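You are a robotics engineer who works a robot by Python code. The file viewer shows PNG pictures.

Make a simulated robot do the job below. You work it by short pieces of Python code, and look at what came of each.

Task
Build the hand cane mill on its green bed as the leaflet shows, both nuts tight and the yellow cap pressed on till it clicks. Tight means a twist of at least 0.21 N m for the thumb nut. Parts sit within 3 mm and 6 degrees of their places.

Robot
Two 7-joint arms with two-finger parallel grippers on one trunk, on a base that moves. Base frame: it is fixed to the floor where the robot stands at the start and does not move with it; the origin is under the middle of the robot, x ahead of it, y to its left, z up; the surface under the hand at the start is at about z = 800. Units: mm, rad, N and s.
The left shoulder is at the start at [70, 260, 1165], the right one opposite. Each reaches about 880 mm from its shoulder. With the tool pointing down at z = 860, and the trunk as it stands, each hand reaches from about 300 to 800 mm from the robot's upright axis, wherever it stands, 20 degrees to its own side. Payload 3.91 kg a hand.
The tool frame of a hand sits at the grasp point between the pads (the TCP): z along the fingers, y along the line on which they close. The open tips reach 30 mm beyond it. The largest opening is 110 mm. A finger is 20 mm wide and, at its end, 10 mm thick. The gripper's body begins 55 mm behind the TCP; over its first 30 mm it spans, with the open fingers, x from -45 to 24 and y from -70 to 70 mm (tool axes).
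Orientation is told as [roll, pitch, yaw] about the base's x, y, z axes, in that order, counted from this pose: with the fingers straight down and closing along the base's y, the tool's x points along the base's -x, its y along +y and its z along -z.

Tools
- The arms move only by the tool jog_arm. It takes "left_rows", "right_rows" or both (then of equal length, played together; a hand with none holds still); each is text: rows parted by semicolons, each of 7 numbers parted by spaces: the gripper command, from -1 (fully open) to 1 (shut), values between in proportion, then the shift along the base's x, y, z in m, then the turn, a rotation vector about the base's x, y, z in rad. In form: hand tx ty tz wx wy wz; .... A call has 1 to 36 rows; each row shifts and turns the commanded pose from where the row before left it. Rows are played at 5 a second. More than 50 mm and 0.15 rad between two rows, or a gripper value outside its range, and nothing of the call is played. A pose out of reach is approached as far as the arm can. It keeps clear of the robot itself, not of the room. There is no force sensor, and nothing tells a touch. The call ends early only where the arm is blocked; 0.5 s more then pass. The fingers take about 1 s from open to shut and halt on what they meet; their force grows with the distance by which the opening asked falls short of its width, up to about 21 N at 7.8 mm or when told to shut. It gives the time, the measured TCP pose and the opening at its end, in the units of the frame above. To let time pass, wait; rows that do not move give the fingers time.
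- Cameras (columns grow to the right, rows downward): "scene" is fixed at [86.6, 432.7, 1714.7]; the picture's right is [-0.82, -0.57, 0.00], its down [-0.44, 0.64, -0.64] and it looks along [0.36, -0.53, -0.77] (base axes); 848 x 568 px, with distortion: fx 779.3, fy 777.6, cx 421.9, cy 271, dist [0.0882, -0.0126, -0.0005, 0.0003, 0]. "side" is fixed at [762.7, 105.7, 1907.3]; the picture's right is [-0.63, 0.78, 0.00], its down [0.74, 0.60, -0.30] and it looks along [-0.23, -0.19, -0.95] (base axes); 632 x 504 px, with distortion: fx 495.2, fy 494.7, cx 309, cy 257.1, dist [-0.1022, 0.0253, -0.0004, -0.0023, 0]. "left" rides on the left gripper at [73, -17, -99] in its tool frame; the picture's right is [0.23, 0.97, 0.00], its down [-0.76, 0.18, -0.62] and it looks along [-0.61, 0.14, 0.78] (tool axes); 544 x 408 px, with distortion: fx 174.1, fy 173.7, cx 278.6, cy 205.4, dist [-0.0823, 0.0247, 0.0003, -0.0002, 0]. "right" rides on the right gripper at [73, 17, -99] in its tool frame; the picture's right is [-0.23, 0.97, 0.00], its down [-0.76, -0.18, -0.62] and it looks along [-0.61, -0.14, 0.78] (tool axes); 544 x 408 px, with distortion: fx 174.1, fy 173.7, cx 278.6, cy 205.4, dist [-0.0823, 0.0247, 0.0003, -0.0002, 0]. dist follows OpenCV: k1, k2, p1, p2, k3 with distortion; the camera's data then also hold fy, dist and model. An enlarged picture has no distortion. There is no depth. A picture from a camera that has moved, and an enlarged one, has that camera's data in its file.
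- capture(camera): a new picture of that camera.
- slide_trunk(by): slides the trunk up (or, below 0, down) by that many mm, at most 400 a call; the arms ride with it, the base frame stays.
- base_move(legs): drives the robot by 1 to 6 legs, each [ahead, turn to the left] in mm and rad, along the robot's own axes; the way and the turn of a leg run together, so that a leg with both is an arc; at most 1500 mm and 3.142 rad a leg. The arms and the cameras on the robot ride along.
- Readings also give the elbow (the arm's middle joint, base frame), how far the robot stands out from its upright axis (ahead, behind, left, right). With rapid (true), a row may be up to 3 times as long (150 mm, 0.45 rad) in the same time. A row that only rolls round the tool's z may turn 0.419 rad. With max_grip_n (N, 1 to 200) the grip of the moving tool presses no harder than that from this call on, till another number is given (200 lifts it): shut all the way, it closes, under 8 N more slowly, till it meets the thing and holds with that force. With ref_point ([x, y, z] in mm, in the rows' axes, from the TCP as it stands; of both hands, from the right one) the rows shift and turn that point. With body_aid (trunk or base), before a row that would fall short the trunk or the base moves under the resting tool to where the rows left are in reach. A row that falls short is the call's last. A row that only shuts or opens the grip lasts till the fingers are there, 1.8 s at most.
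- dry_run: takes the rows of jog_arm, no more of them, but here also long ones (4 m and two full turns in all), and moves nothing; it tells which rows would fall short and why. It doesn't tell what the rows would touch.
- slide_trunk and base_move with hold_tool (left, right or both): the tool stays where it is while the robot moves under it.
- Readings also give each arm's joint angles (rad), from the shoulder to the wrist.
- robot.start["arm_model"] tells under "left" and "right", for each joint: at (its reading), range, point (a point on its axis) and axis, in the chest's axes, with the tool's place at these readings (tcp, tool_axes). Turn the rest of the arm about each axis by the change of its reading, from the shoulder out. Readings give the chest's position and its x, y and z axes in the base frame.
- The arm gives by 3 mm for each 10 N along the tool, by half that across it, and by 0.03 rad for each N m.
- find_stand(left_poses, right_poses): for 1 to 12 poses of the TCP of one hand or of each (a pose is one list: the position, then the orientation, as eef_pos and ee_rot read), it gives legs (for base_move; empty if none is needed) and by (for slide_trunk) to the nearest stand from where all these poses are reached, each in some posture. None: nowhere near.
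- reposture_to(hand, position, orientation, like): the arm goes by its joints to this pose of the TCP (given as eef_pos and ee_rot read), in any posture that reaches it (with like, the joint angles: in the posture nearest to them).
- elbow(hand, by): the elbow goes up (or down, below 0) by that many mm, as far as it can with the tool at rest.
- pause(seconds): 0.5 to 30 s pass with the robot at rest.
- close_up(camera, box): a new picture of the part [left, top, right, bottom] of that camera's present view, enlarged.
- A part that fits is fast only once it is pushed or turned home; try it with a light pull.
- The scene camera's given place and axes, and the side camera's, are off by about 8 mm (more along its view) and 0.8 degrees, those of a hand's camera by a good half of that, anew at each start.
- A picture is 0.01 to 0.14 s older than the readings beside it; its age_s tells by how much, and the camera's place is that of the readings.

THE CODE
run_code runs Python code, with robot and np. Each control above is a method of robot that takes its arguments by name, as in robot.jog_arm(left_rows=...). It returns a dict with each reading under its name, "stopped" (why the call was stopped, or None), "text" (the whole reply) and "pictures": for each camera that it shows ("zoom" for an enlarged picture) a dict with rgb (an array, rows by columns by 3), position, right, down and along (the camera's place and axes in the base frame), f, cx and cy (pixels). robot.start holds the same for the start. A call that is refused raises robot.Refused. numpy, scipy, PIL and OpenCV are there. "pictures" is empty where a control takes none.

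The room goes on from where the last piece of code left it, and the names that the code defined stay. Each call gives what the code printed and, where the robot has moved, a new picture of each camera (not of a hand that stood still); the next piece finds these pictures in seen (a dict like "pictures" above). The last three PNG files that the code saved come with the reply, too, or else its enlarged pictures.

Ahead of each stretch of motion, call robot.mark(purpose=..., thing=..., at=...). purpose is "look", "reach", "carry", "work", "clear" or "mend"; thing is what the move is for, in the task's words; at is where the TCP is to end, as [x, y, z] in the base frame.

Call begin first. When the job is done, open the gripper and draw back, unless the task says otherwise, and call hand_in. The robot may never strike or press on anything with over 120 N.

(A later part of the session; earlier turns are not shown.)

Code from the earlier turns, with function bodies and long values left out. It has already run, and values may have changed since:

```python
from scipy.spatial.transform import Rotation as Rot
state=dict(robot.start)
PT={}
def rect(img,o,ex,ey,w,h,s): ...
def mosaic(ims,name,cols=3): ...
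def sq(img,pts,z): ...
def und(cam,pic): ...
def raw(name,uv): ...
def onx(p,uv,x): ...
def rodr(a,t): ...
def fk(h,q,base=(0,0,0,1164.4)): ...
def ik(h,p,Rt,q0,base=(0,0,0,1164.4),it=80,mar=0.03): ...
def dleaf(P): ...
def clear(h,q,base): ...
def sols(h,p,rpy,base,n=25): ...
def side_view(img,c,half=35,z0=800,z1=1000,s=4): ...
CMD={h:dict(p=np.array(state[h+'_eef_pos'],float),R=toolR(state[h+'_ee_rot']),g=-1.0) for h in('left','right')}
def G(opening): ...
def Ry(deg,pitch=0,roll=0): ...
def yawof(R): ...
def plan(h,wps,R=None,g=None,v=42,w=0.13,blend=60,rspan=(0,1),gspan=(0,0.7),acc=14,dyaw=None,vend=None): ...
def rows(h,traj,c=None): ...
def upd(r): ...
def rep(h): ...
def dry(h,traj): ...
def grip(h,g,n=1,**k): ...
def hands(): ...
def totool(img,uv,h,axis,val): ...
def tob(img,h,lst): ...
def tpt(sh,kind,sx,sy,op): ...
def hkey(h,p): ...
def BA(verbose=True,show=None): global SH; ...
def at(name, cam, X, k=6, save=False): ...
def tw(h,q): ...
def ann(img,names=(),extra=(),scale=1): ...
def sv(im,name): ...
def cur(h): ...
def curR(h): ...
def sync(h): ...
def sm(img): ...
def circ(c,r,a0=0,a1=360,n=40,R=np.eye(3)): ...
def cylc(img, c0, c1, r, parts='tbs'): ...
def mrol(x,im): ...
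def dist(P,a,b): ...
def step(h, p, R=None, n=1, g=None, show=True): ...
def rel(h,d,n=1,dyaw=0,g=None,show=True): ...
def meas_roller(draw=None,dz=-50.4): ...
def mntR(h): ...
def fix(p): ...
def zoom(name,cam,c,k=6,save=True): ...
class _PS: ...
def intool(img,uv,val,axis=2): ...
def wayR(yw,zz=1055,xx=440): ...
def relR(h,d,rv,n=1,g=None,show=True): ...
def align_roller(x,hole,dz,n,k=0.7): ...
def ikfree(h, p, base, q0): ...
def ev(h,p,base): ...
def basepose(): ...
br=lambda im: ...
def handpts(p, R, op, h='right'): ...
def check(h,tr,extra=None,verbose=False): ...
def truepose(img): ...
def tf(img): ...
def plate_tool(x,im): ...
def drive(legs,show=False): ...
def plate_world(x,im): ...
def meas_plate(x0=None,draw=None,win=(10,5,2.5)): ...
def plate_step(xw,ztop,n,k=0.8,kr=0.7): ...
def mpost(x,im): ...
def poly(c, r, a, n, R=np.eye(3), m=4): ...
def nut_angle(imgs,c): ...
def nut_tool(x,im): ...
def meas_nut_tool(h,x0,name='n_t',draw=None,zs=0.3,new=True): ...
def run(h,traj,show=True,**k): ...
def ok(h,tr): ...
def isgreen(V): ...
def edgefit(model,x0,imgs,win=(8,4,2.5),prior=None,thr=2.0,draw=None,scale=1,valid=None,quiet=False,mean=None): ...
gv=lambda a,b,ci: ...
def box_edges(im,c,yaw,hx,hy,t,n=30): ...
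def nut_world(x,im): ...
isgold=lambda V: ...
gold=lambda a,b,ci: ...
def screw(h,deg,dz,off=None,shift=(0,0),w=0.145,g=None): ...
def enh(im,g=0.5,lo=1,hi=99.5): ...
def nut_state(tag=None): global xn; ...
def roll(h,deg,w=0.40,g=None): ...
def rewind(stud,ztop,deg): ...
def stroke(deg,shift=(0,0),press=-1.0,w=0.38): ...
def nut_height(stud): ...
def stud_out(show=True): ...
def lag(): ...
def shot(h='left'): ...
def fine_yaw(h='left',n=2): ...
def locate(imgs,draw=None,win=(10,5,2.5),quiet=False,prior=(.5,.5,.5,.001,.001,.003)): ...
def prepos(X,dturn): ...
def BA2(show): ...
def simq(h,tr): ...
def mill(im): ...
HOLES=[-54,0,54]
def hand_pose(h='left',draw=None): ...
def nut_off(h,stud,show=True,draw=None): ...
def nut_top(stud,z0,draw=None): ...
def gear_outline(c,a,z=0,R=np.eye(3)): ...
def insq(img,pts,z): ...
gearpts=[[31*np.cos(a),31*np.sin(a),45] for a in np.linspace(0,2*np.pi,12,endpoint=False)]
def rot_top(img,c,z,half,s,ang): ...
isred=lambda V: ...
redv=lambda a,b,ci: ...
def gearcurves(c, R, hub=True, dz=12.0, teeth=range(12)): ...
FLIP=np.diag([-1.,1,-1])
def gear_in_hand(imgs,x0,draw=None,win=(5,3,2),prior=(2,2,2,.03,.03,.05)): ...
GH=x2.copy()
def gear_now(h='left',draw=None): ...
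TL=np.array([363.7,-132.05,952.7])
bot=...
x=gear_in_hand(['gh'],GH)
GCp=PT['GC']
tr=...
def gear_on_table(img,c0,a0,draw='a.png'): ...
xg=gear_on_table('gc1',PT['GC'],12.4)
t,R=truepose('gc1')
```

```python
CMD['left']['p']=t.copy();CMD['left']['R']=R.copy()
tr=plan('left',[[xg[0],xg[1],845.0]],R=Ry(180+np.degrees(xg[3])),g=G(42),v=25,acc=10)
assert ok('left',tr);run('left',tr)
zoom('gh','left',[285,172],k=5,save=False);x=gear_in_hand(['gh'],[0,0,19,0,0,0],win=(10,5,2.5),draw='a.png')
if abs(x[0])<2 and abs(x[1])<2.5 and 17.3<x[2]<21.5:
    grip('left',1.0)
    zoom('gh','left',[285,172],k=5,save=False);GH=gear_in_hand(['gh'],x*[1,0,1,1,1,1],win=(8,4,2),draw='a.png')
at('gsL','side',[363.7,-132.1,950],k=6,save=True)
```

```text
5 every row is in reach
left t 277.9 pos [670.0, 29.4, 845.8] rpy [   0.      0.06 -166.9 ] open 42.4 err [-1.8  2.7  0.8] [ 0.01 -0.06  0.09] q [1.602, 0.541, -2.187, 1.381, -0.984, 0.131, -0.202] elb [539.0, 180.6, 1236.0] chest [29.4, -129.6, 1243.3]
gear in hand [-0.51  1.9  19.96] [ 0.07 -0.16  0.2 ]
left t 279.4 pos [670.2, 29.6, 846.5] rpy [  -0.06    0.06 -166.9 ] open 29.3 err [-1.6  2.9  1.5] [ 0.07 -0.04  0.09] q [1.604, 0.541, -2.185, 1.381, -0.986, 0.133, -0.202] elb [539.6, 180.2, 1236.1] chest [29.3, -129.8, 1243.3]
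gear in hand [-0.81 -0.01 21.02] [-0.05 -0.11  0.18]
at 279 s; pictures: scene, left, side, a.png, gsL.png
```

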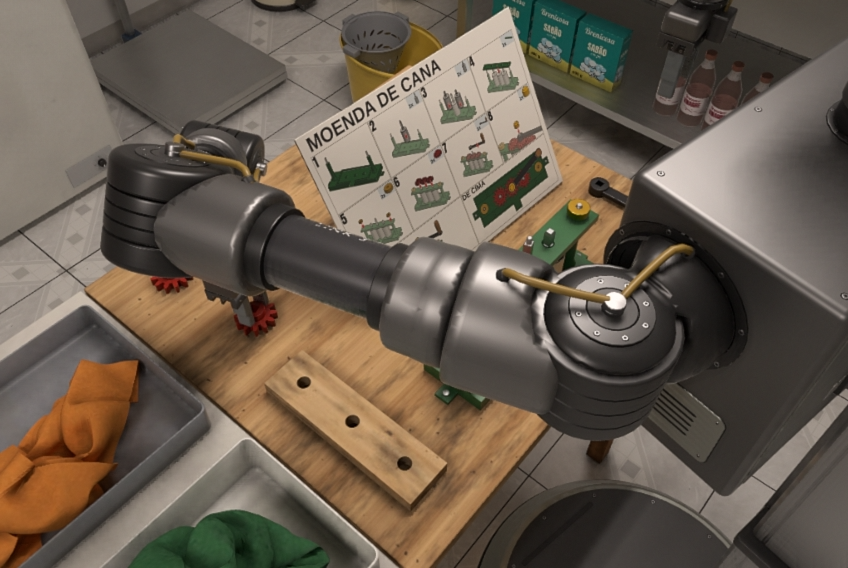

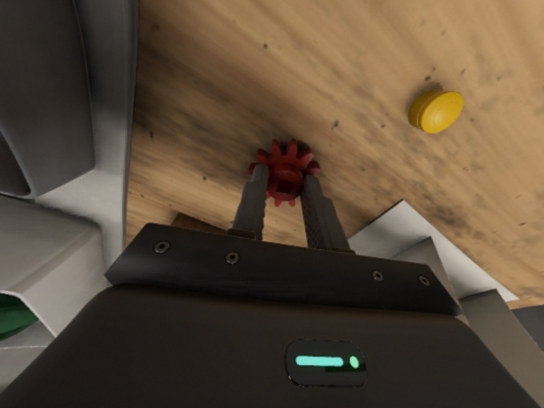

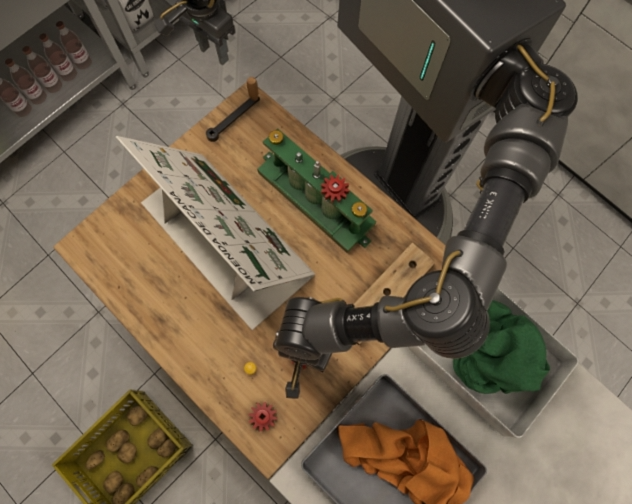

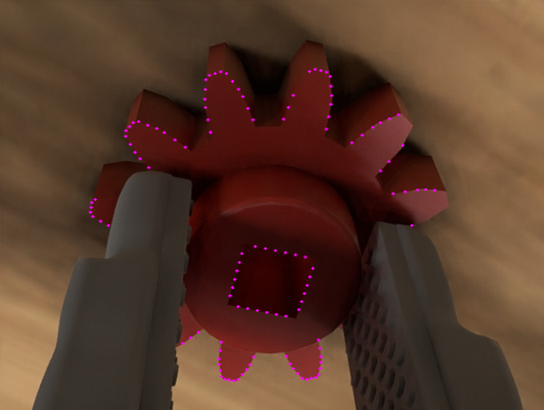

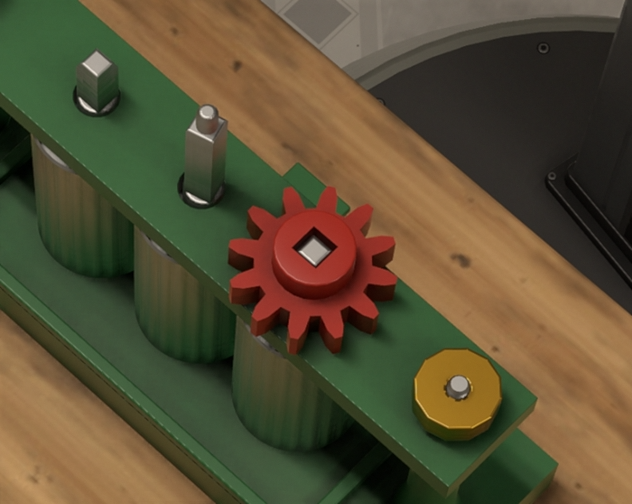

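```python
def gear_world(imgs,c0,a0,draw=None,tilt=False):
    def model(x,im): return gearcurves(x[:3],rodr([0,0,1],x[3]))
    x=edgefit(model,[c0[0],c0[1],c0[2],np.radians(a0)],imgs,win=(6,4,2.5),valid=redv,prior=[2,2,0.5,.1],draw=draw,quiet=True)
    print('gear',x[:3].round(2),np.degrees(x[3]).round(2));return x
xL=gear_world(['gsL'],[363.7,-132.1,955.1],-4.6)
robot.mark(purpose='carry',thing='red gear (tall middle roller)',at=[359.0,-186.0,976.0])
TM=np.array([358.9,-185.9,985.0]);Rt=Ry(190.1)
end=TM+[0,0,9]-Rt@(GH[:3]+[0,0,26]);print(end)
p0=CMD['left']['p']
tr=plan('left',[p0+[-3,0,110],[500,20,1050],[400,-130,1052],end],R=Rt,blend=[70,70,40],acc=12)
check('left',tr,gearpts);assert ok('left',tr);print(simq('left',tr).round(2))
run('left',tr)
def gear_now(h='left',draw=None):
    t,R=hand_pose(h,draw);Rg=R@Rot.from_rotvec(GH[3:]).as_matrix()@FLIP
    top_=t+R@GH[:3];bot=top_-Rg[:,2]*26
    ang=np.degrees(np.arctan2(Rg[1,0],Rg[0,0]));ang=(ang+45)%90-45
    print('tcp',t.round(2),yawof(R).round(2),'gear bottom',bot.round(2),'angle',round(ang,2),'axis',np.degrees(Rg[:2,2]).round(2))
    return t,R,bot,ang
t,R,bot,ang=gear_now(draw='b.png')
zoom('gh','left',[285,172],k=5,save=False);at('gs','side',tw('left',[0,0,40]),k=6);at('gr','right',tw('left',[0,0,45]),k=6)
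x1=gear_in_hand(['gh'],GH);x2=gear_in_hand(['gh','gs'],x1);x3=gear_in_hand(['gh','gs','gr'],x1,draw='a.png')
```

```text
gear [ 363.53 -132.45  955.13] -4.68
[ 359.69514558 -185.77101852 1041.02047434]
hand-leaflet 37 arm axis-leaflet 112
17 every row is in reach
[ 2.    0.02 -1.78  2.28 -1.15  0.2   1.13]
left t 283.3 pos [357.7, -181.8, 1039.9] rpy [   0.06    0.46 -169.82] open 29.3 err [-2.   4.  -1.1] [ 0.02 -0.46  0.08] q [2.023, 0.021, -1.803, 2.302, -1.112, 0.19, 1.148] elb [489.1, -10.8, 1402.3] chest [30.1, -130.5, 1245.0]
tcp [ 358.38 -181.29 1040.72] [   0.06    0.36 -169.76] gear bottom [ 357.85 -181.45  993.7 ] angle 10.06 axis [-0.27  0.06]
gear in hand [-0.82 -0.04 21.03] [-0.16 -0.08  0.15]
gear in hand [-0.8  -0.03 20.99] [-0.11 -0.04  0.16]
gear in hand [-0.62 -0.06 20.69] [0.01 0.16 0.12]
at 283 s; pictures: scene, left, side, b.png, a.png
```

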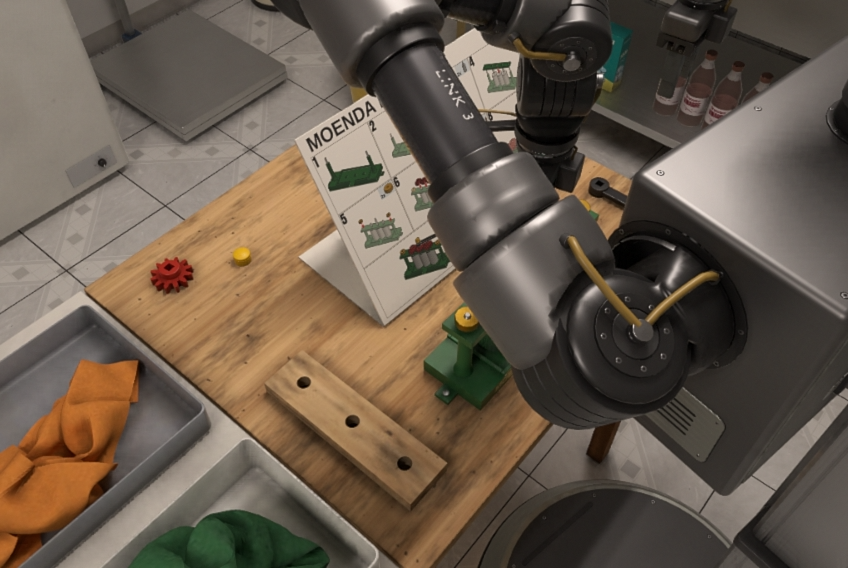

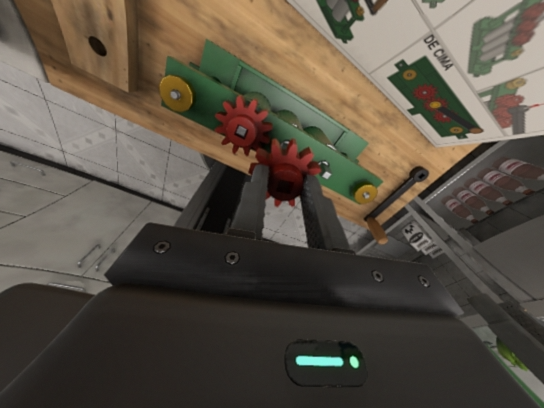

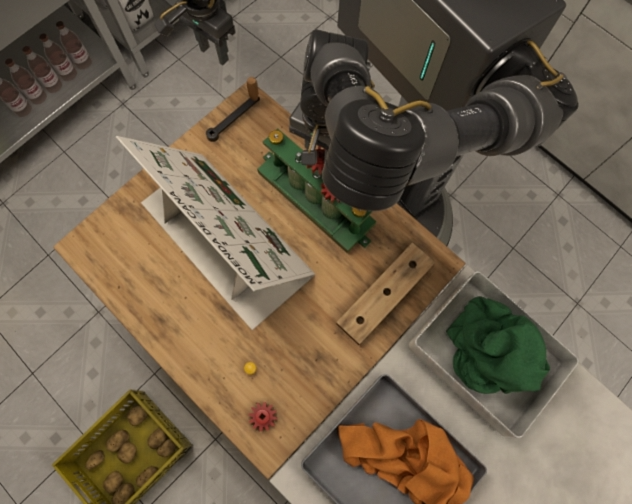

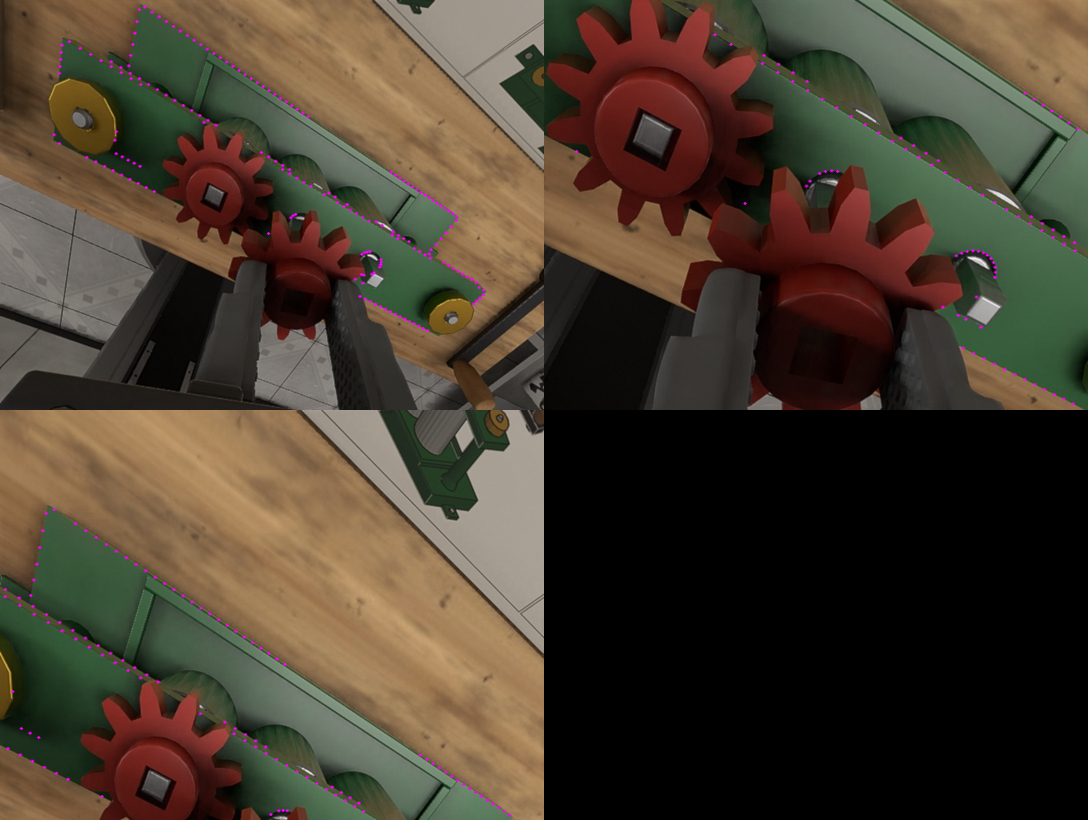

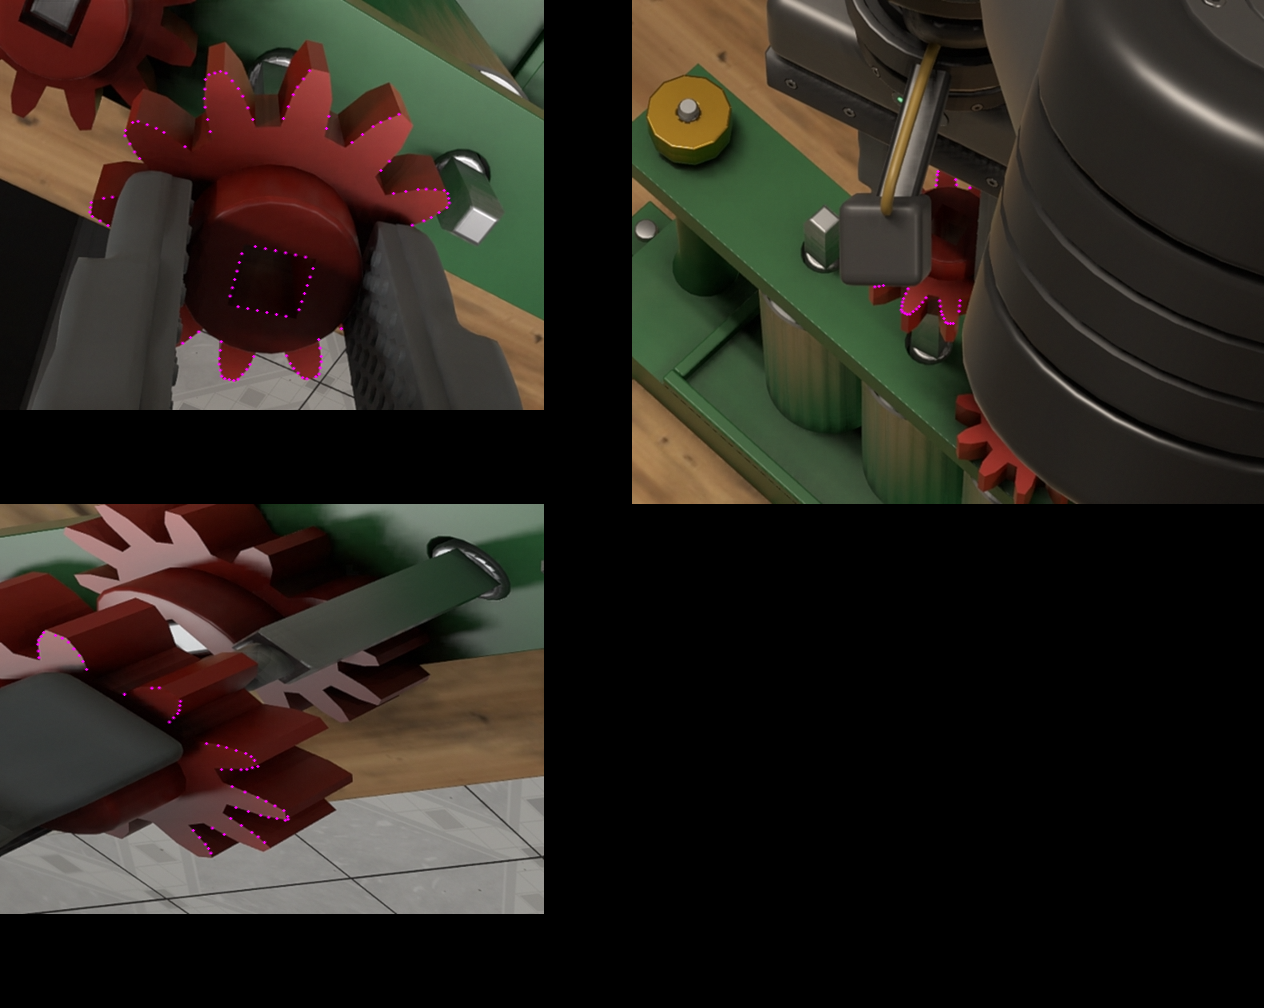

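```python
GH=(x2+x3)/2
t,R,bot,ang=gear_now()
e=TM-bot
rel('left',[0.8*e[0],0.85*e[1],986.5-bot[2]],n=2)
t,R,bot,ang=gear_now()
e=TM-bot
if np.linalg.norm(e[:2])<1.6:
    rel('left',[0.6*e[0],0.6*e[1],977.2-bot[2]],n=3)
    t,R,bot,ang=gear_now()
zoom('gh','left',[285,172],k=5,save=True);x=gear_in_hand(['gh'],GH)
at('gr','right',[359,-186,975],k=6,save=True)
```

```text
tcp [ 358.38 -181.29 1040.72] [   0.06    0.36 -169.76] gear bottom [ 358.01 -181.38  993.88] angle 10.1 axis [-0.43  0.04]
left t 284.0 pos [359.2, -183.8, 1035.5] rpy [  -0.06    0.34 -169.82] open 29.3 err [-1.2  5.8  1.9] [ 0.12 -0.33  0.08] q [2.007, 0.014, -1.813, 2.29, -1.114, 0.176, 1.138] elb [493.8, -12.7, 1396.2] chest [30.1, -130.9, 1245.0]
tcp [ 360.15 -183.69 1034.82] [   0.04    0.3  -169.74] gear bottom [ 359.73 -183.78  987.98] angle 10.12 axis [-0.37  0.03]
gear in hand [-0.83 -0.04 21.02] [-0.18 -0.05  0.12]
at 284 s; pictures: scene, left, side, gh.png, gr.png
```

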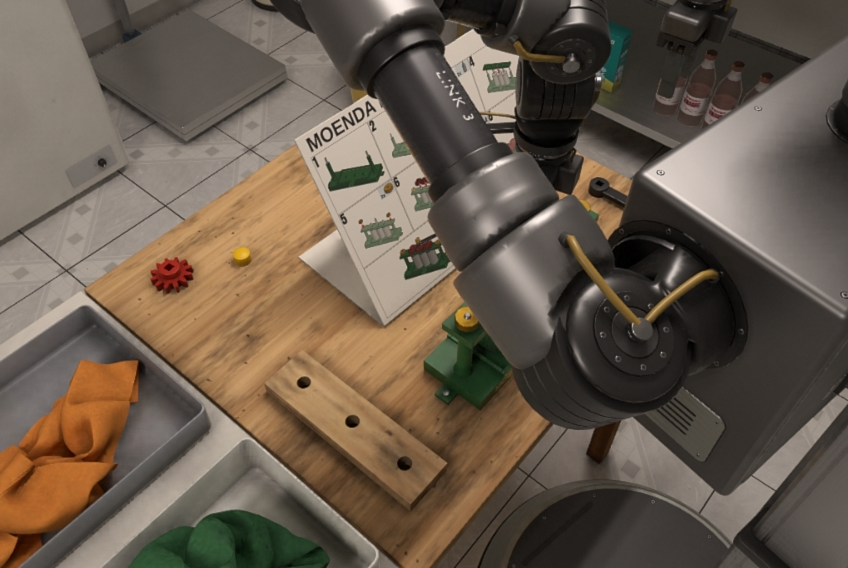

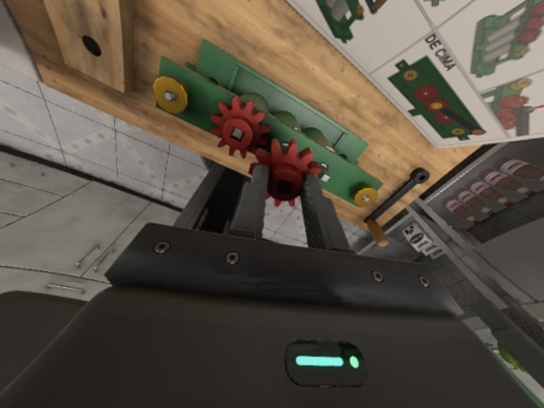

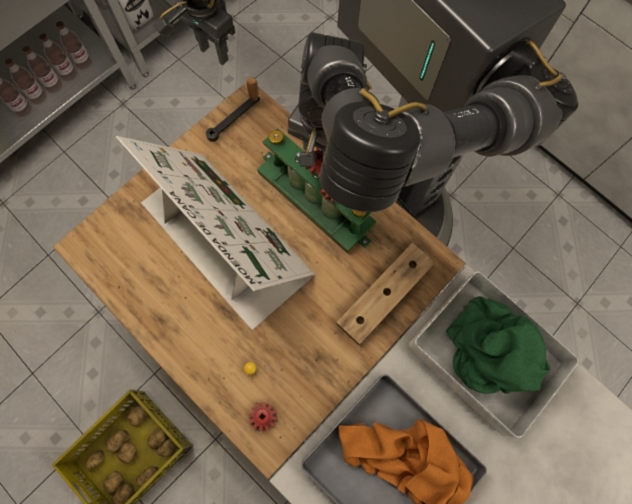

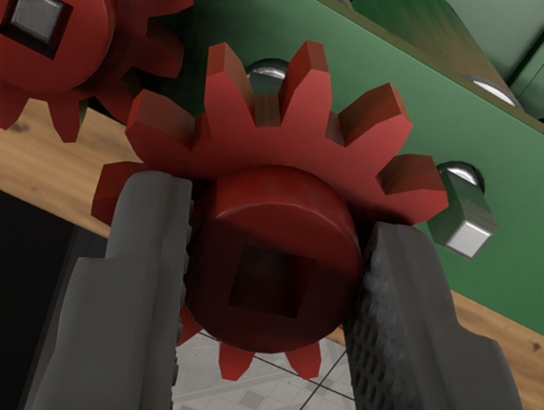

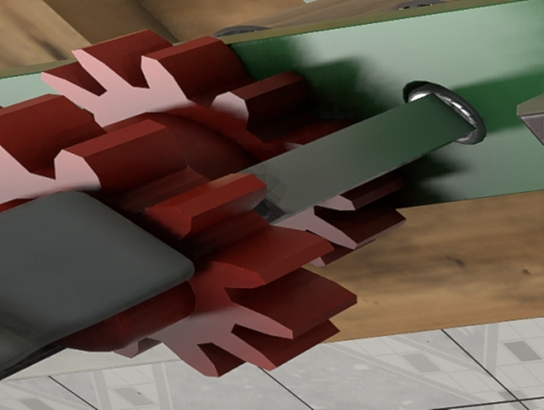

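```python
c=CMD['left'];e=TM-bot
p1=c['p']+[0.7*e[0],0.85*e[1],-2.5];p2=p1+[0,0,-3.5];p3=p2+[0,0,-3]
run('left',[(1.0,p,c['R']) for p in(p1,p2,p3)])
t,R,bot,ang=gear_now()
zoom('gh','left',[285,172],k=5,save=True);x=gear_in_hand(['gh'],GH)
```

```text
left t 285.1 pos [357.6, -185.3, 1024.3] rpy [   0.06    0.46 -169.82] open 29.3 err [-2.2  6.1 -0.3] [ 0.02 -0.46  0.08] q [1.995, -0.002, -1.834, 2.285, -1.103, 0.154, 1.141] elb [492.9, -19.3, 1391.6] chest [29.5, -130.1, 1241.8]
tcp [ 358.57 -185.58 1024.68] [   0.1     0.39 -169.73] gear bottom [ 358.22 -185.71  977.84] angle 10.13 axis [-0.47  0.07]
gear in hand [-0.82 -0.04 20.99] [-0.13  0.01  0.15]
at 285 s; pictures: scene, left, side, gh.png
```

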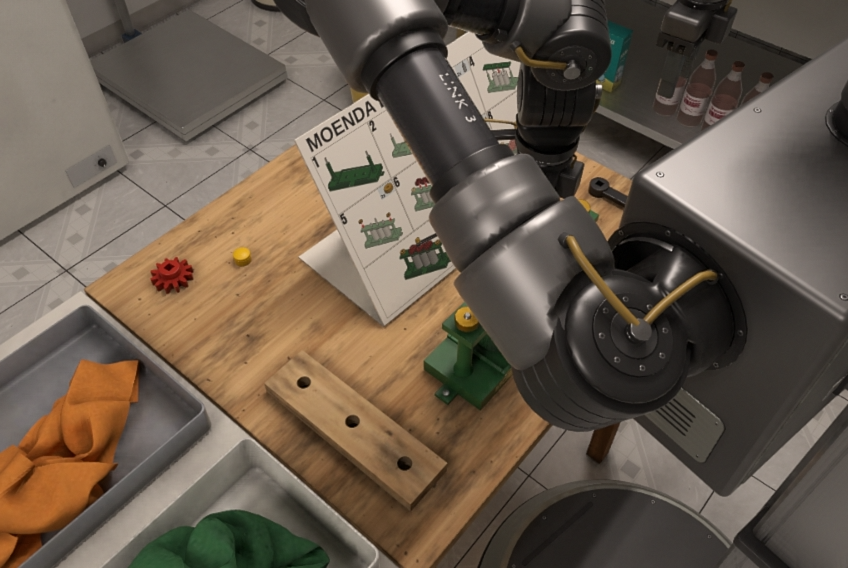

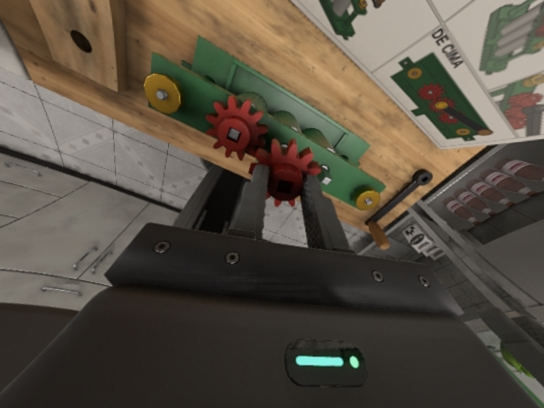

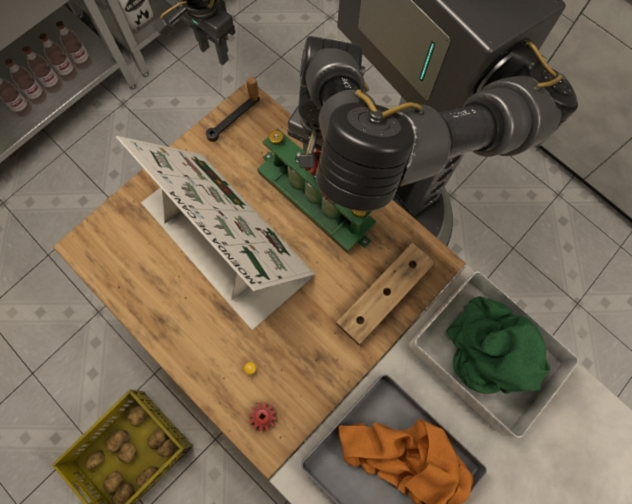

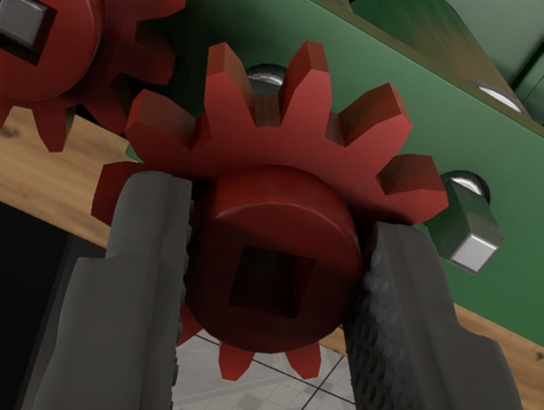

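```python
c=CMD['left'];e=TM-bot
p1=c['p']+[0.6*e[0],0.6*e[1],-1.5];p2=p1+[0,0,-2.5];p3=p2+[0,0,-3]
run('left',[(1.0,p,c['R']) for p in(p1,p2,p3)])
t,R,bot,ang=gear_now()
zoom('gh','left',[285,172],k=5,save=False);x=gear_in_hand(['gh'],GH)
if abs(x[2]-21.0)<0.5 and bot[2]<972.3:
    e=TM-bot
    rel('left',[0.5*e[0],0.5*e[1],946-bot[2]],n=4)
    t,R,bot,ang=gear_now()
zoom('gh','left',[270,165],k=4,save=True);x=gear_in_hand(['gh'],GH)
```

```text
left t 286.0 pos [358.9, -186.0, 1017.2] rpy [   0.06    0.46 -169.82] open 29.3 err [-1.3  5.5 -0.4] [ 0.02 -0.46  0.08] q [1.977, -0.005, -1.847, 2.283, -1.105, 0.133, 1.138] elb [494.1, -20.7, 1384.1] chest [29.7, -130.1, 1241.8]
tcp [ 358.97 -185.6  1017.48] [   0.05    0.37 -169.77] gear bottom [ 358.6  -185.68  970.64] angle 10.09 axis [-0.44  0.02]
gear in hand [-0.79 -0.05 20.95] [-0.13 -0.03  0.14]
left t 287.7 pos [359.9, -186.3, 993.6] rpy [  -0.17    0.17 -169.82] open 29.3 err [-0.5  5.3  0.6] [ 0.2  -0.14  0.08] q [1.922, -0.023, -1.887, 2.26, -1.108, 0.075, 1.119] elb [499.2, -26.3, 1365.3] chest [29.3, -129.8, 1241.8]
tcp [ 360.27 -186.42  994.39] [  -0.07    0.3  -169.79] gear bottom [ 359.82 -186.41  947.55] angle 10.07 axis [-0.35 -0.09]
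gear in hand [-0.8  -0.05 20.97] [-0.06  0.09  0.12]
at 288 s; pictures: scene, left, side, gh.png
```

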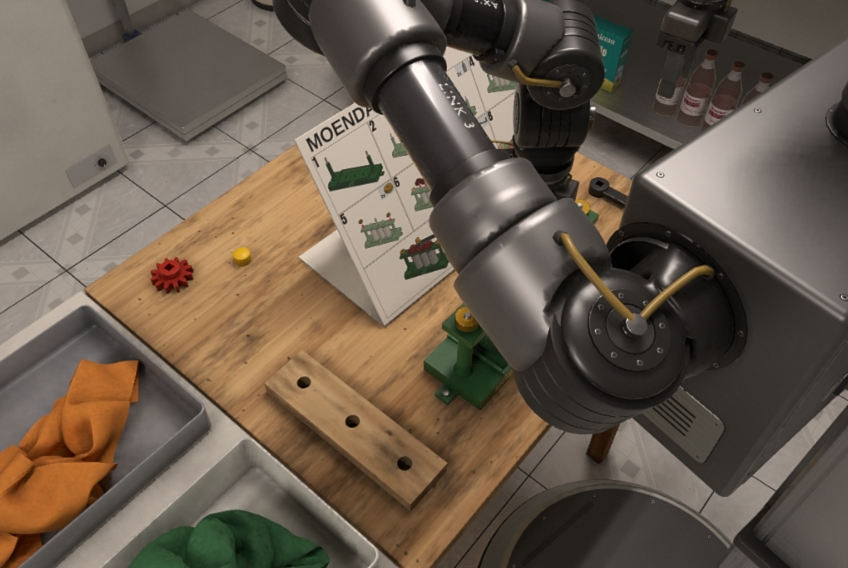

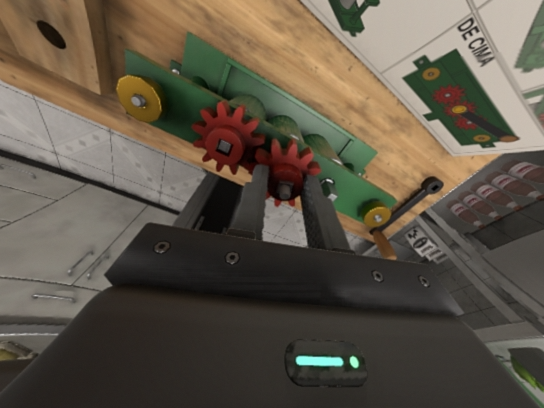

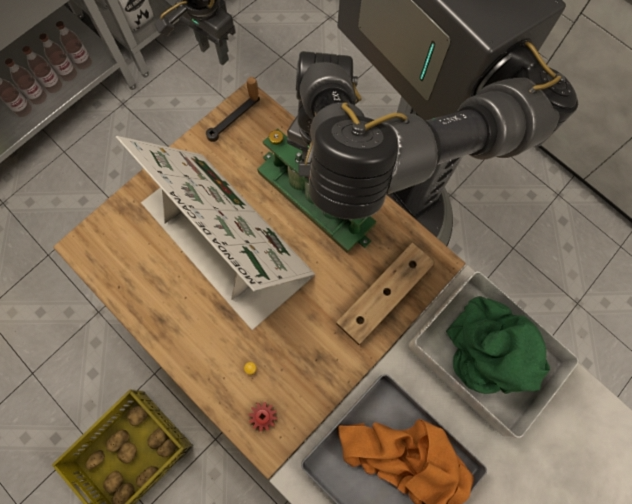

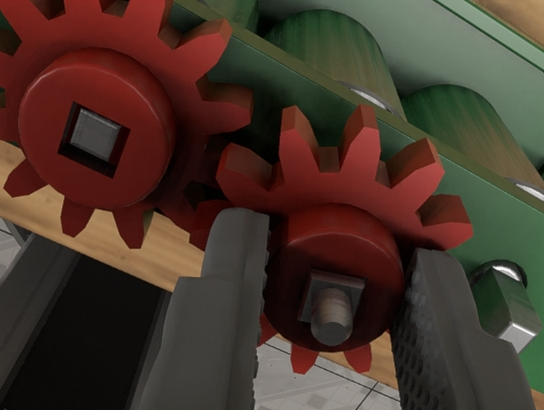

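```python
c=CMD['left']
p1=c['p']+[-0.6,0.1,-3];p2=p1+[0,0,-3];p3=p2+[0,0,-3]
run('left',[(1.0,p,c['R']) for p in(p1,p2,p3)])
t,R,bot,ang=gear_now()
zoom('gh','left',[285,172],k=5,save=False);x=gear_in_hand(['gh'],GH)
if abs(x[2]-21.0)<0.5 and bot[2]<940.2 and abs(x[4])<0.015 and abs(x[3])<0.015:
    e=np.array([359.05,-186.3,0])-bot
    rel('left',[0.5*e[0],0.5*e[1],928.6-bot[2]],n=3)
    t,R,bot,ang=gear_now()
zoom('gh','left',[270,165],k=4,save=True);x=gear_in_hand(['gh'],GH)
at('gr','right',[359,-186,950],k=6,save=True)
```

```text
left t 288.6 pos [358.7, -187.3, 985.0] rpy [  -0.29    0.29 -169.77] open 29.3 err [-1.1  4.2  1. ] [ 0.33 -0.23  0.13] q [1.902, -0.033, -1.901, 2.253, -1.108, 0.052, 1.117] elb [501.1, -31.7, 1356.7] chest [29.4, -129.7, 1241.8]
tcp [ 359.61 -186.94  985.25] [  -0.18    0.38 -169.76] gear bottom [ 359.21 -186.84  938.41] angle 10.09 axis [-0.41 -0.21]
gear in hand [-0.78 -0.03 20.94] [-0.03 -0.06  0.14]
left t 289.5 pos [359.6, -186.3, 976.6] rpy [  -0.17    0.29 -169.77] open 29.3 err [-0.1  5.   2.4] [ 0.22 -0.25  0.13] q [1.878, -0.038, -1.916, 2.248, -1.11, 0.026, 1.112] elb [503.6, -35.5, 1347.6] chest [29.3, -129.6, 1241.9]
tcp [ 359.41 -186.45  976.17] [  -0.07    0.37 -169.72] gear bottom [ 359.02 -186.44  929.33] angle 10.13 axis [-0.41 -0.09]
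gear in hand [-0.76 -0.04 20.88] [0.05 0.14 0.15]
at 290 s; pictures: scene, left, side, gh.png, gr.png
```

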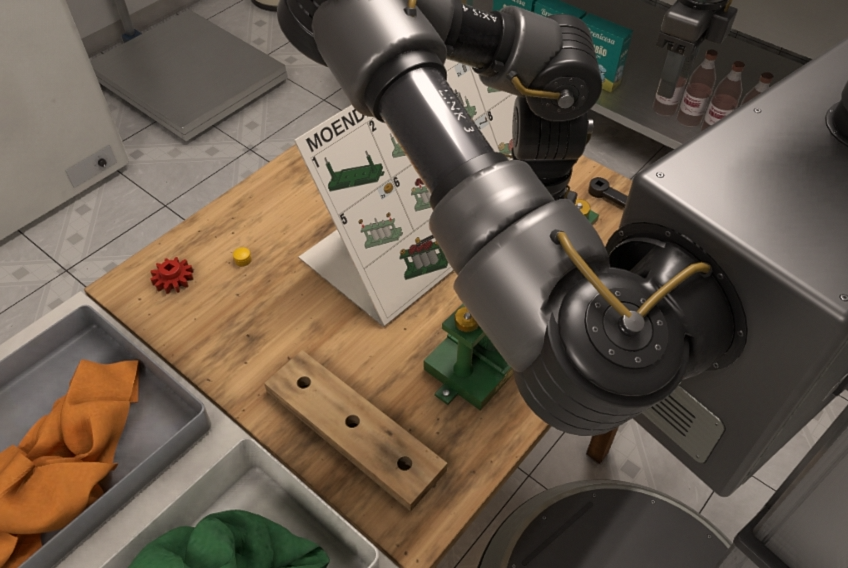

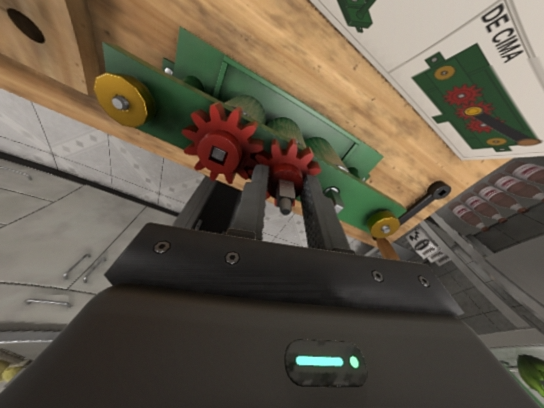

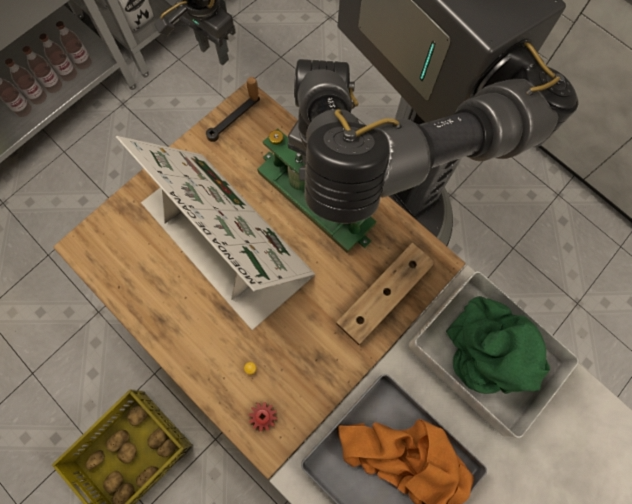

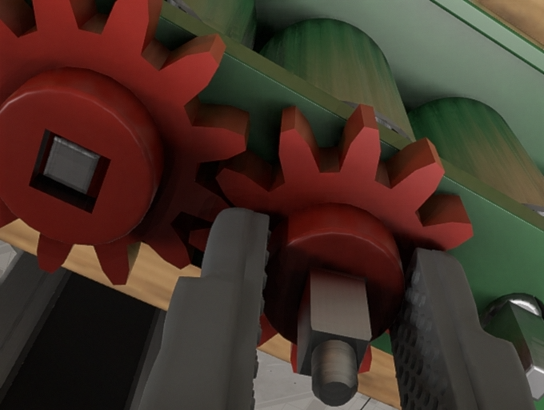

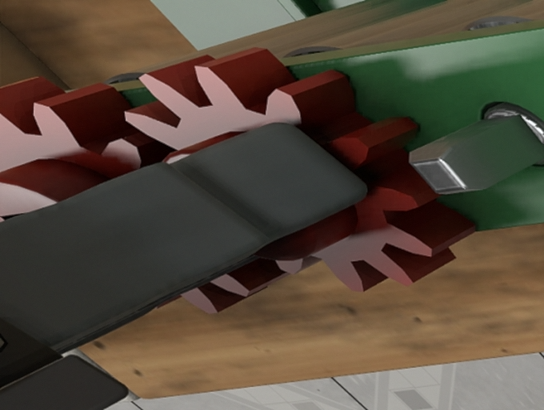

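```python
print(basepose())
for h in('left','right'): print([j['range'] for j in robot.start['arm_model'][h]['joints']] if 'joints' in robot.start['arm_model'][h] else robot.start['arm_model'][h])
```

```text
(29.3, -129.6, -0.265, 1241.9)
{'at': [2.2527, 0.45658, -2.10417, 1.45648, -1.45997, 0.61854, 2.43962], 'range': [[-1.15192, 2.96706], [-0.40143, 2.56563], [-2.56563, 2.56563], [0.03491, 2.51327], [-1.46608, 1.46608], [-2.00713, 2.00713], [-3.00197, 3.00197]], 'point': [[69.8, 187.7, 0.1], [69.8, 260.1, 0.1], [148.9, 310.1, 64.3], [352.6, 402.9, 209.4], [532.1, 252.7, 206.5], [566.5, 281.7, 143.3], [566.5, 281.7, 88.3]], 'axis': [[0.0, -1.0, 0.0], [-0.6304, 0.0, 0.7763], [-0.6968, -0.4408, -0.5658], [0.3688, 0.4565, -0.8097], [-0.6221, -0.5261, -0.5799], [-0.6457, 0.7636, -0.0002], [-0.0002, 0.0001, 1.0]], 'slides': [False, False, False, False, False, False, False], 'tcp': [566.5, 281.7, -46.7], 'tool_axes': [[-1.0, 0.0001, -0.0002], [0.0001, 1.0, -0.0001], [0.0002, -0.0001, -1.0]]}
{'at': [2.45009, 0.42289, -1.57097, 2.10749, -1.43204, 0.8697, -2.96252], 'range': [[-1.15192, 2.96706], [-0.40143, 2.56563], [-2.56563, 2.56563], [0.03491, 2.51327], [-1.46608, 1.46608], [-2.00713, 2.00713], [-3.00197, 3.00197]], 'point': [[69.8, -187.8, 0.1], [69.8, -260.2, 0.1], [135.8, -306.8, 79.8], [297.9, -387.2, 275.7], [300.8, -153.2, 279.1], [359.2, -142.5, 229.2], [359.3, -142.4, 174.2]], 'axis': [[0.0, -1.0, 0.0], [0.7704, 0.0, -0.6376], [0.5814, -0.4105, 0.7025], [-0.7703, 0.0001, 0.6376], [0.6335, 0.1134, 0.7654], [-0.1781, 0.984, 0.0016], [0.0016, 0.0019, -1.0]], 'slides': [False, False, False, False, False, False, False], 'tcp': [359.5, -142.2, 39.2], 'tool_axes': [[-1.0, 0.0, -0.0016], [0.0, 1.0, 0.0019], [0.0016, 0.0019, -1.0]]}
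at 290 s; pictures: none, as the robot has not moved
```

```python
def virt(h,wps,head,dz=0,show=False):
    # dry run of world waypoints (p,yaw) as if the base stood at this heading and the trunk dz higher
    dt=np.radians(head)-basepose()[2];tr=[];c=CMD[h];p0,R0=c['p'],c['R']
    for p,y in wps:
        p1=prepos(p,dt)-[0,0,dz];R1=Ry(y-np.degrees(dt));tr.append((c['g'],p1,R1))
    r=robot.dry_run(**{h+'_rows':rows(h,tr)})
    return 'ok' if 'every row' in r['text'] else r['text'][:260]
for head in(-24,-27,-30):
    for dz in(0,-60):
        print(head,dz,'GB',virt('left',[([500,20,1040],180),([800,45,960],182),([826.6,44.4,900],182),([826.6,44.4,843],182)],head,dz))
        print(head,dz,'hR',virt('left',[([500,-100,1050],175),([354.5,-239.8,1050],175),([354.5,-239.8,972],175)],head,dz))
        print(head,dz,'hM',virt('left',[([500,-100,1050],175),([359,-186,1040],175),([359,-186,1000],175)],head,dz))
```

```text
-24 0 GB ok
-24 0 hR ok
-24 0 hM ok
-24 -60 GB ok
-24 -60 hR ok
-24 -60 hM ok
-27 0 GB left hand would fall short: row 1 (row 1: joint 3, 4 at its end (1 is at the shoulder); short by 152.0 mm and 0.017 rad; another posture of the arm reaches the last pose; with body_aid the robot looks for a place from which the rows are in reach)
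-27 0 hR ok
-27 0 hM ok
-27 -60 GB left hand would fall short: row 1 (row 1: joint 3, 4 at its end (1 is at the shoulder); short by 173.0 mm and 0.017 rad; another posture of the arm reaches the last pose; with body_aid the robot looks for a place from which the rows are in reach)
-27 -60 hR ok
-27 -60 hM ok
-30 0 GB left hand would fall short: row 1, 2 (row 1: joint 3, 4 at its end (1 is at the shoulder); short by 201.0 mm and 0.052 rad; another posture of the arm reaches the last pose; with body_aid the robot looks for a place from which the rows are in reach)
-30 0 hR ok
-30 0 hM ok
-30 -60 GB left hand would fall short: row 1, 2 (row 1: joint 3, 4 at its end (1 is at the shoulder); short by 214.0 mm and 0.052 rad; another posture of the arm reaches the last pose; with body_aid the robot looks for a place from which the rows are in reach)
-30 -60 hR ok
-30 -60 hM ok
at 290 s; pictures: scene, side
```

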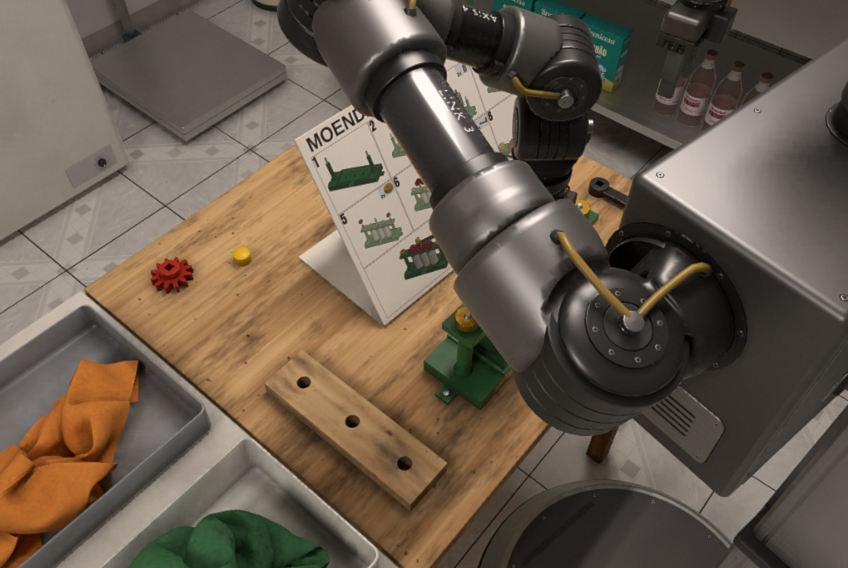

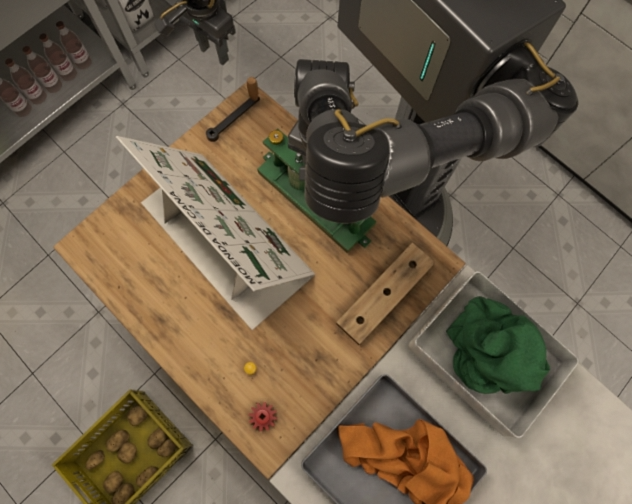

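```python
def simpath(h,wps,head,dz=0,q=None,n=10):
    b=basepose();b=(b[0],b[1],np.radians(head),b[3]+dz);q=np.array(state[h+'_joint angles']) if q is None else q
    p0,R0,_,_=fk(h,q,b);y0=yawof(R0)[2];m=1e9
    for p,y in wps:
        y0=y+((y0-y+180)%360-180)
        for s in np.linspace(0,1,n+1)[1:]:
            q2=ik(h,p0+(np.array(p)-p0)*s,Ry(y0+(y-y0)*s),q,b,mar=0.005)
            if q2 is None: return 'fail',p,q.round(2)
            q=q2;m=min(m,clear(h,q,b))
        p0=np.array(p,float);y0=y
    return round(m),q.round(2)
for head in(-15,-20,-24,-27):
    print(head,'GB',virt('left',[([480,-100,1040],180),([540,20,1040],180),([800,45,960],182),([826.6,44.4,900],182),([826.6,44.4,843],182)],head))
    print('   GB sim',simpath('left',[([480,-100,1040],180),([540,20,1040],180),([800,45,960],182),([826.6,44.4,843],182)],head))
    print('   cap sim',simpath('left',[([480,-100,1040],180),([540,20,1040],180),([740,0,960],182),([765.8,-42.3,900],182),([765.8,-42.3,832],182)],head))
    print('   crank',virt('right',[([340,-494.7,1000],175.3),([340,-494.7,832],175.3),([340,-494.7,1040],175.3),([350,-400,1040],230),([367.3,-233.6,1040],279.9),([367.3,-233.6,985],279.9)],head))
    print('   crank sim',simpath('right',[([340,-494.7,1000],175.3),([340,-494.7,832],175.3),([340,-494.7,1040],175.3),([350,-400,1040],230),([367.3,-233.6,1040],279.9),([367.3,-233.6,985],279.9)],head))
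```

```text
-15 GB left hand would fall short: row 4, 5 (row 4: joint 3 at its end (1 is at the shoulder); short by 50.0 mm and 0.0 rad; the last pose is in reach with the trunk moved by -50.0 mm; with body_aid the robot looks for a place from which the rows are in reach)
   GB sim ('fail', [826.6, 44.4, 843], array([ 1.64,  0.2 , -2.56,  0.5 , -1.03,  0.86, -0.76]))
   cap sim (61, array([ 1.46,  0.08, -2.48,  0.51, -0.89,  0.69, -0.54]))
   crank right hand would fall short: row 5, 6 (row 5: the arm would meet the other arm; short by 74.0 mm and 0.384 rad; the last pose is in reach with the trunk moved by -350.0 mm; with body_aid the robot looks for a place from which the rows are in reach)
   crank sim (137, array([ 1.98, -0.09, -2.  ,  2.15, -0.96,  0.11, -1.4 ]))
-20 GB left hand would fall short: row 4, 5 (row 4: joint 3 at its end (1 is at the shoulder); short by 10.0 mm and 0.0 rad; another posture of the arm reaches the last pose; with body_aid the robot looks for a place from which the rows are in reach)
   GB sim ('fail', [826.6, 44.4, 843], array([ 1.49,  0.29, -2.56,  0.4 , -0.93,  0.85, -0.73]))
   cap sim (82, array([ 1.51,  0.29, -2.33,  0.77, -0.93,  0.48, -0.53]))
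   crank right hand would fall short: row 5, 6 (row 5: the arm would meet the other arm; short by 87.0 mm and 0.454 rad; the last pose is in reach with the trunk moved by -350.0 mm; with body_aid the robot looks for a place from which the rows are in reach)
   crank sim (137, array([ 2.  , -0.16, -2.01,  2.07, -0.94,  0.15, -1.48]))
-24 GB ok
   GB sim (121, array([ 1.44,  0.38, -2.53,  0.42, -0.86,  0.8 , -0.7 ]))
   cap sim (92, array([ 1.54,  0.44, -2.28,  0.92, -0.94,  0.38, -0.5 ]))
   crank right hand would fall short: row 5, 6 (row 5: the arm would meet the other arm; short by 96.0 mm and 0.489 rad; the last pose is in reach with the trunk moved by -400.0 mm; with body_aid the robot looks for a place from which the rows are in reach)
   crank sim (137, array([ 2.01, -0.23, -2.01,  2.01, -0.91,  0.18, -1.53]))
-27 GB ok
   GB sim (121, array([ 1.48,  0.51, -2.41,  0.57, -0.92,  0.65, -0.74]))
   cap sim (97, array([ 1.55,  0.54, -2.26,  1.02, -0.94,  0.33, -0.47]))
   crank right hand would fall short: row 5, 6 (row 5: the arm would meet the other arm; short by 104.0 mm and 0.541 rad; the last pose is in reach with the trunk moved by -400.0 mm; with body_aid the robot looks for a place from which the rows are in reach)
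   crank sim (137, array([ 2.03, -0.28, -2.01,  1.96, -0.89,  0.21, -1.57]))
at 290 s; pictures: scene, side
```

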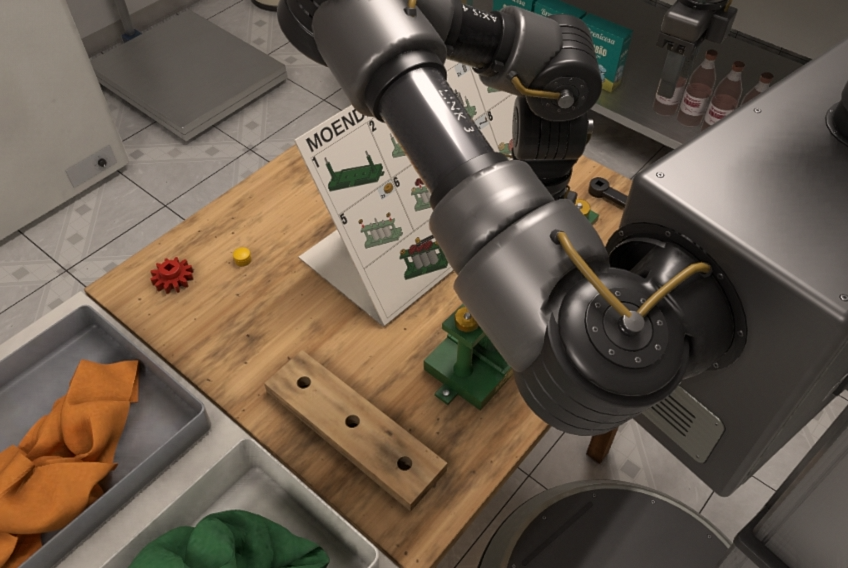

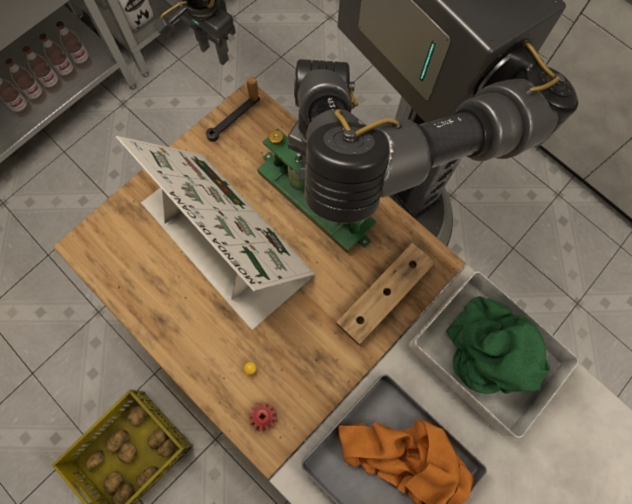

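```python
robot.mark(purpose='clear',thing='red gear (tall middle roller)',at=[359,-186,1035])
grip('left',G(40),show=False)
HOLES[:]=[-54]
t,R=hand_pose('left');CMD['left']['p']=t.copy();CMD['left']['R']=R.copy()
zoom('gh','left',[285,172],k=5,save=False);x=gear_in_hand(['gh'],GH);print('hub top',t+R@x[:3])
tr=plan('left',[t+[0,0,62],[500,20,1038],[720,45,990]],R=Ry(183),g=G(44),rspan=(0.15,1),gspan=(0.15,0.7),blend=[18,70],acc=13)
check('left',tr);assert ok('left',tr);print(simq('left',tr).round(2))
for g,p,R_ in tr[:5]: print(p.round(1))
robot.mark(purpose='reach',thing='red gear (third)',at=[826.6,44.4,845.0])
run('left',tr)
r=robot.base_move(legs=[[0,float(np.radians(-26)-basepose()[2])]],hold_tool='left');upd(r);print(r['stopped'],state['robot x, y, heading'])
sync('left');sync('right');rep('left');rep('right')
at('gsM','side',[359,-186,950],k=6,save=True)
```

```text
gear in hand [-0.71 -0.42 19.85] [-0.14 -0.41  0.15]
hub top [ 358.70783012 -186.37842797  954.91298381]
hand-leaflet 56 arm axis-leaflet 128
16 every row is in reach
[ 1.87  0.52 -2.22  1.27 -1.17  0.39 -0.51]
[ 359.3 -186.7  981. ]
[ 359.3 -186.7  999.7]
[ 361.  -184.2 1030.4]
[ 382.7 -152.3 1037. ]
[ 405.9 -118.3 1037.2]
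left t 293.9 pos [718.6, 45.5, 991.0] rpy [   0.11   -0.34 -176.81] open 43.5 err [-1.4  0.5  1. ] [-0.13  0.34  0.19] q [1.883, 0.52, -2.241, 1.279, -1.152, 0.41, -0.496] elb [528.9, 175.2, 1327.8] chest [30.2, -129.5, 1241.3]
None [29.5, -131.4, -0.449]
left t 296.4 pos [717.9, 49.3, 992.7] rpy [   0.11   -0.29 -176.93] open 43.5 err [0. 0. 0.] [0. 0. 0.] q [1.983, 0.845, -2.283, 1.524, -1.189, 0.293, -0.429] elb [550.7, 202.0, 1330.6] chest [30.2, -129.3, 1241.5]
right t 296.4 pos [248.7, -544.8, 1074.7] rpy [ -0.11  -0.06 169.48] open 44.4 err [0. 0. 0.] [0. 0. 0.] q [2.3, 0.712, -2.189, 2.426, -1.107, 0.279, -0.23] elb [93.1, -701.9, 1429.0] chest [30.2, -129.3, 1241.5]
at 296 s; pictures: scene, right, left, side, gsM.png
```

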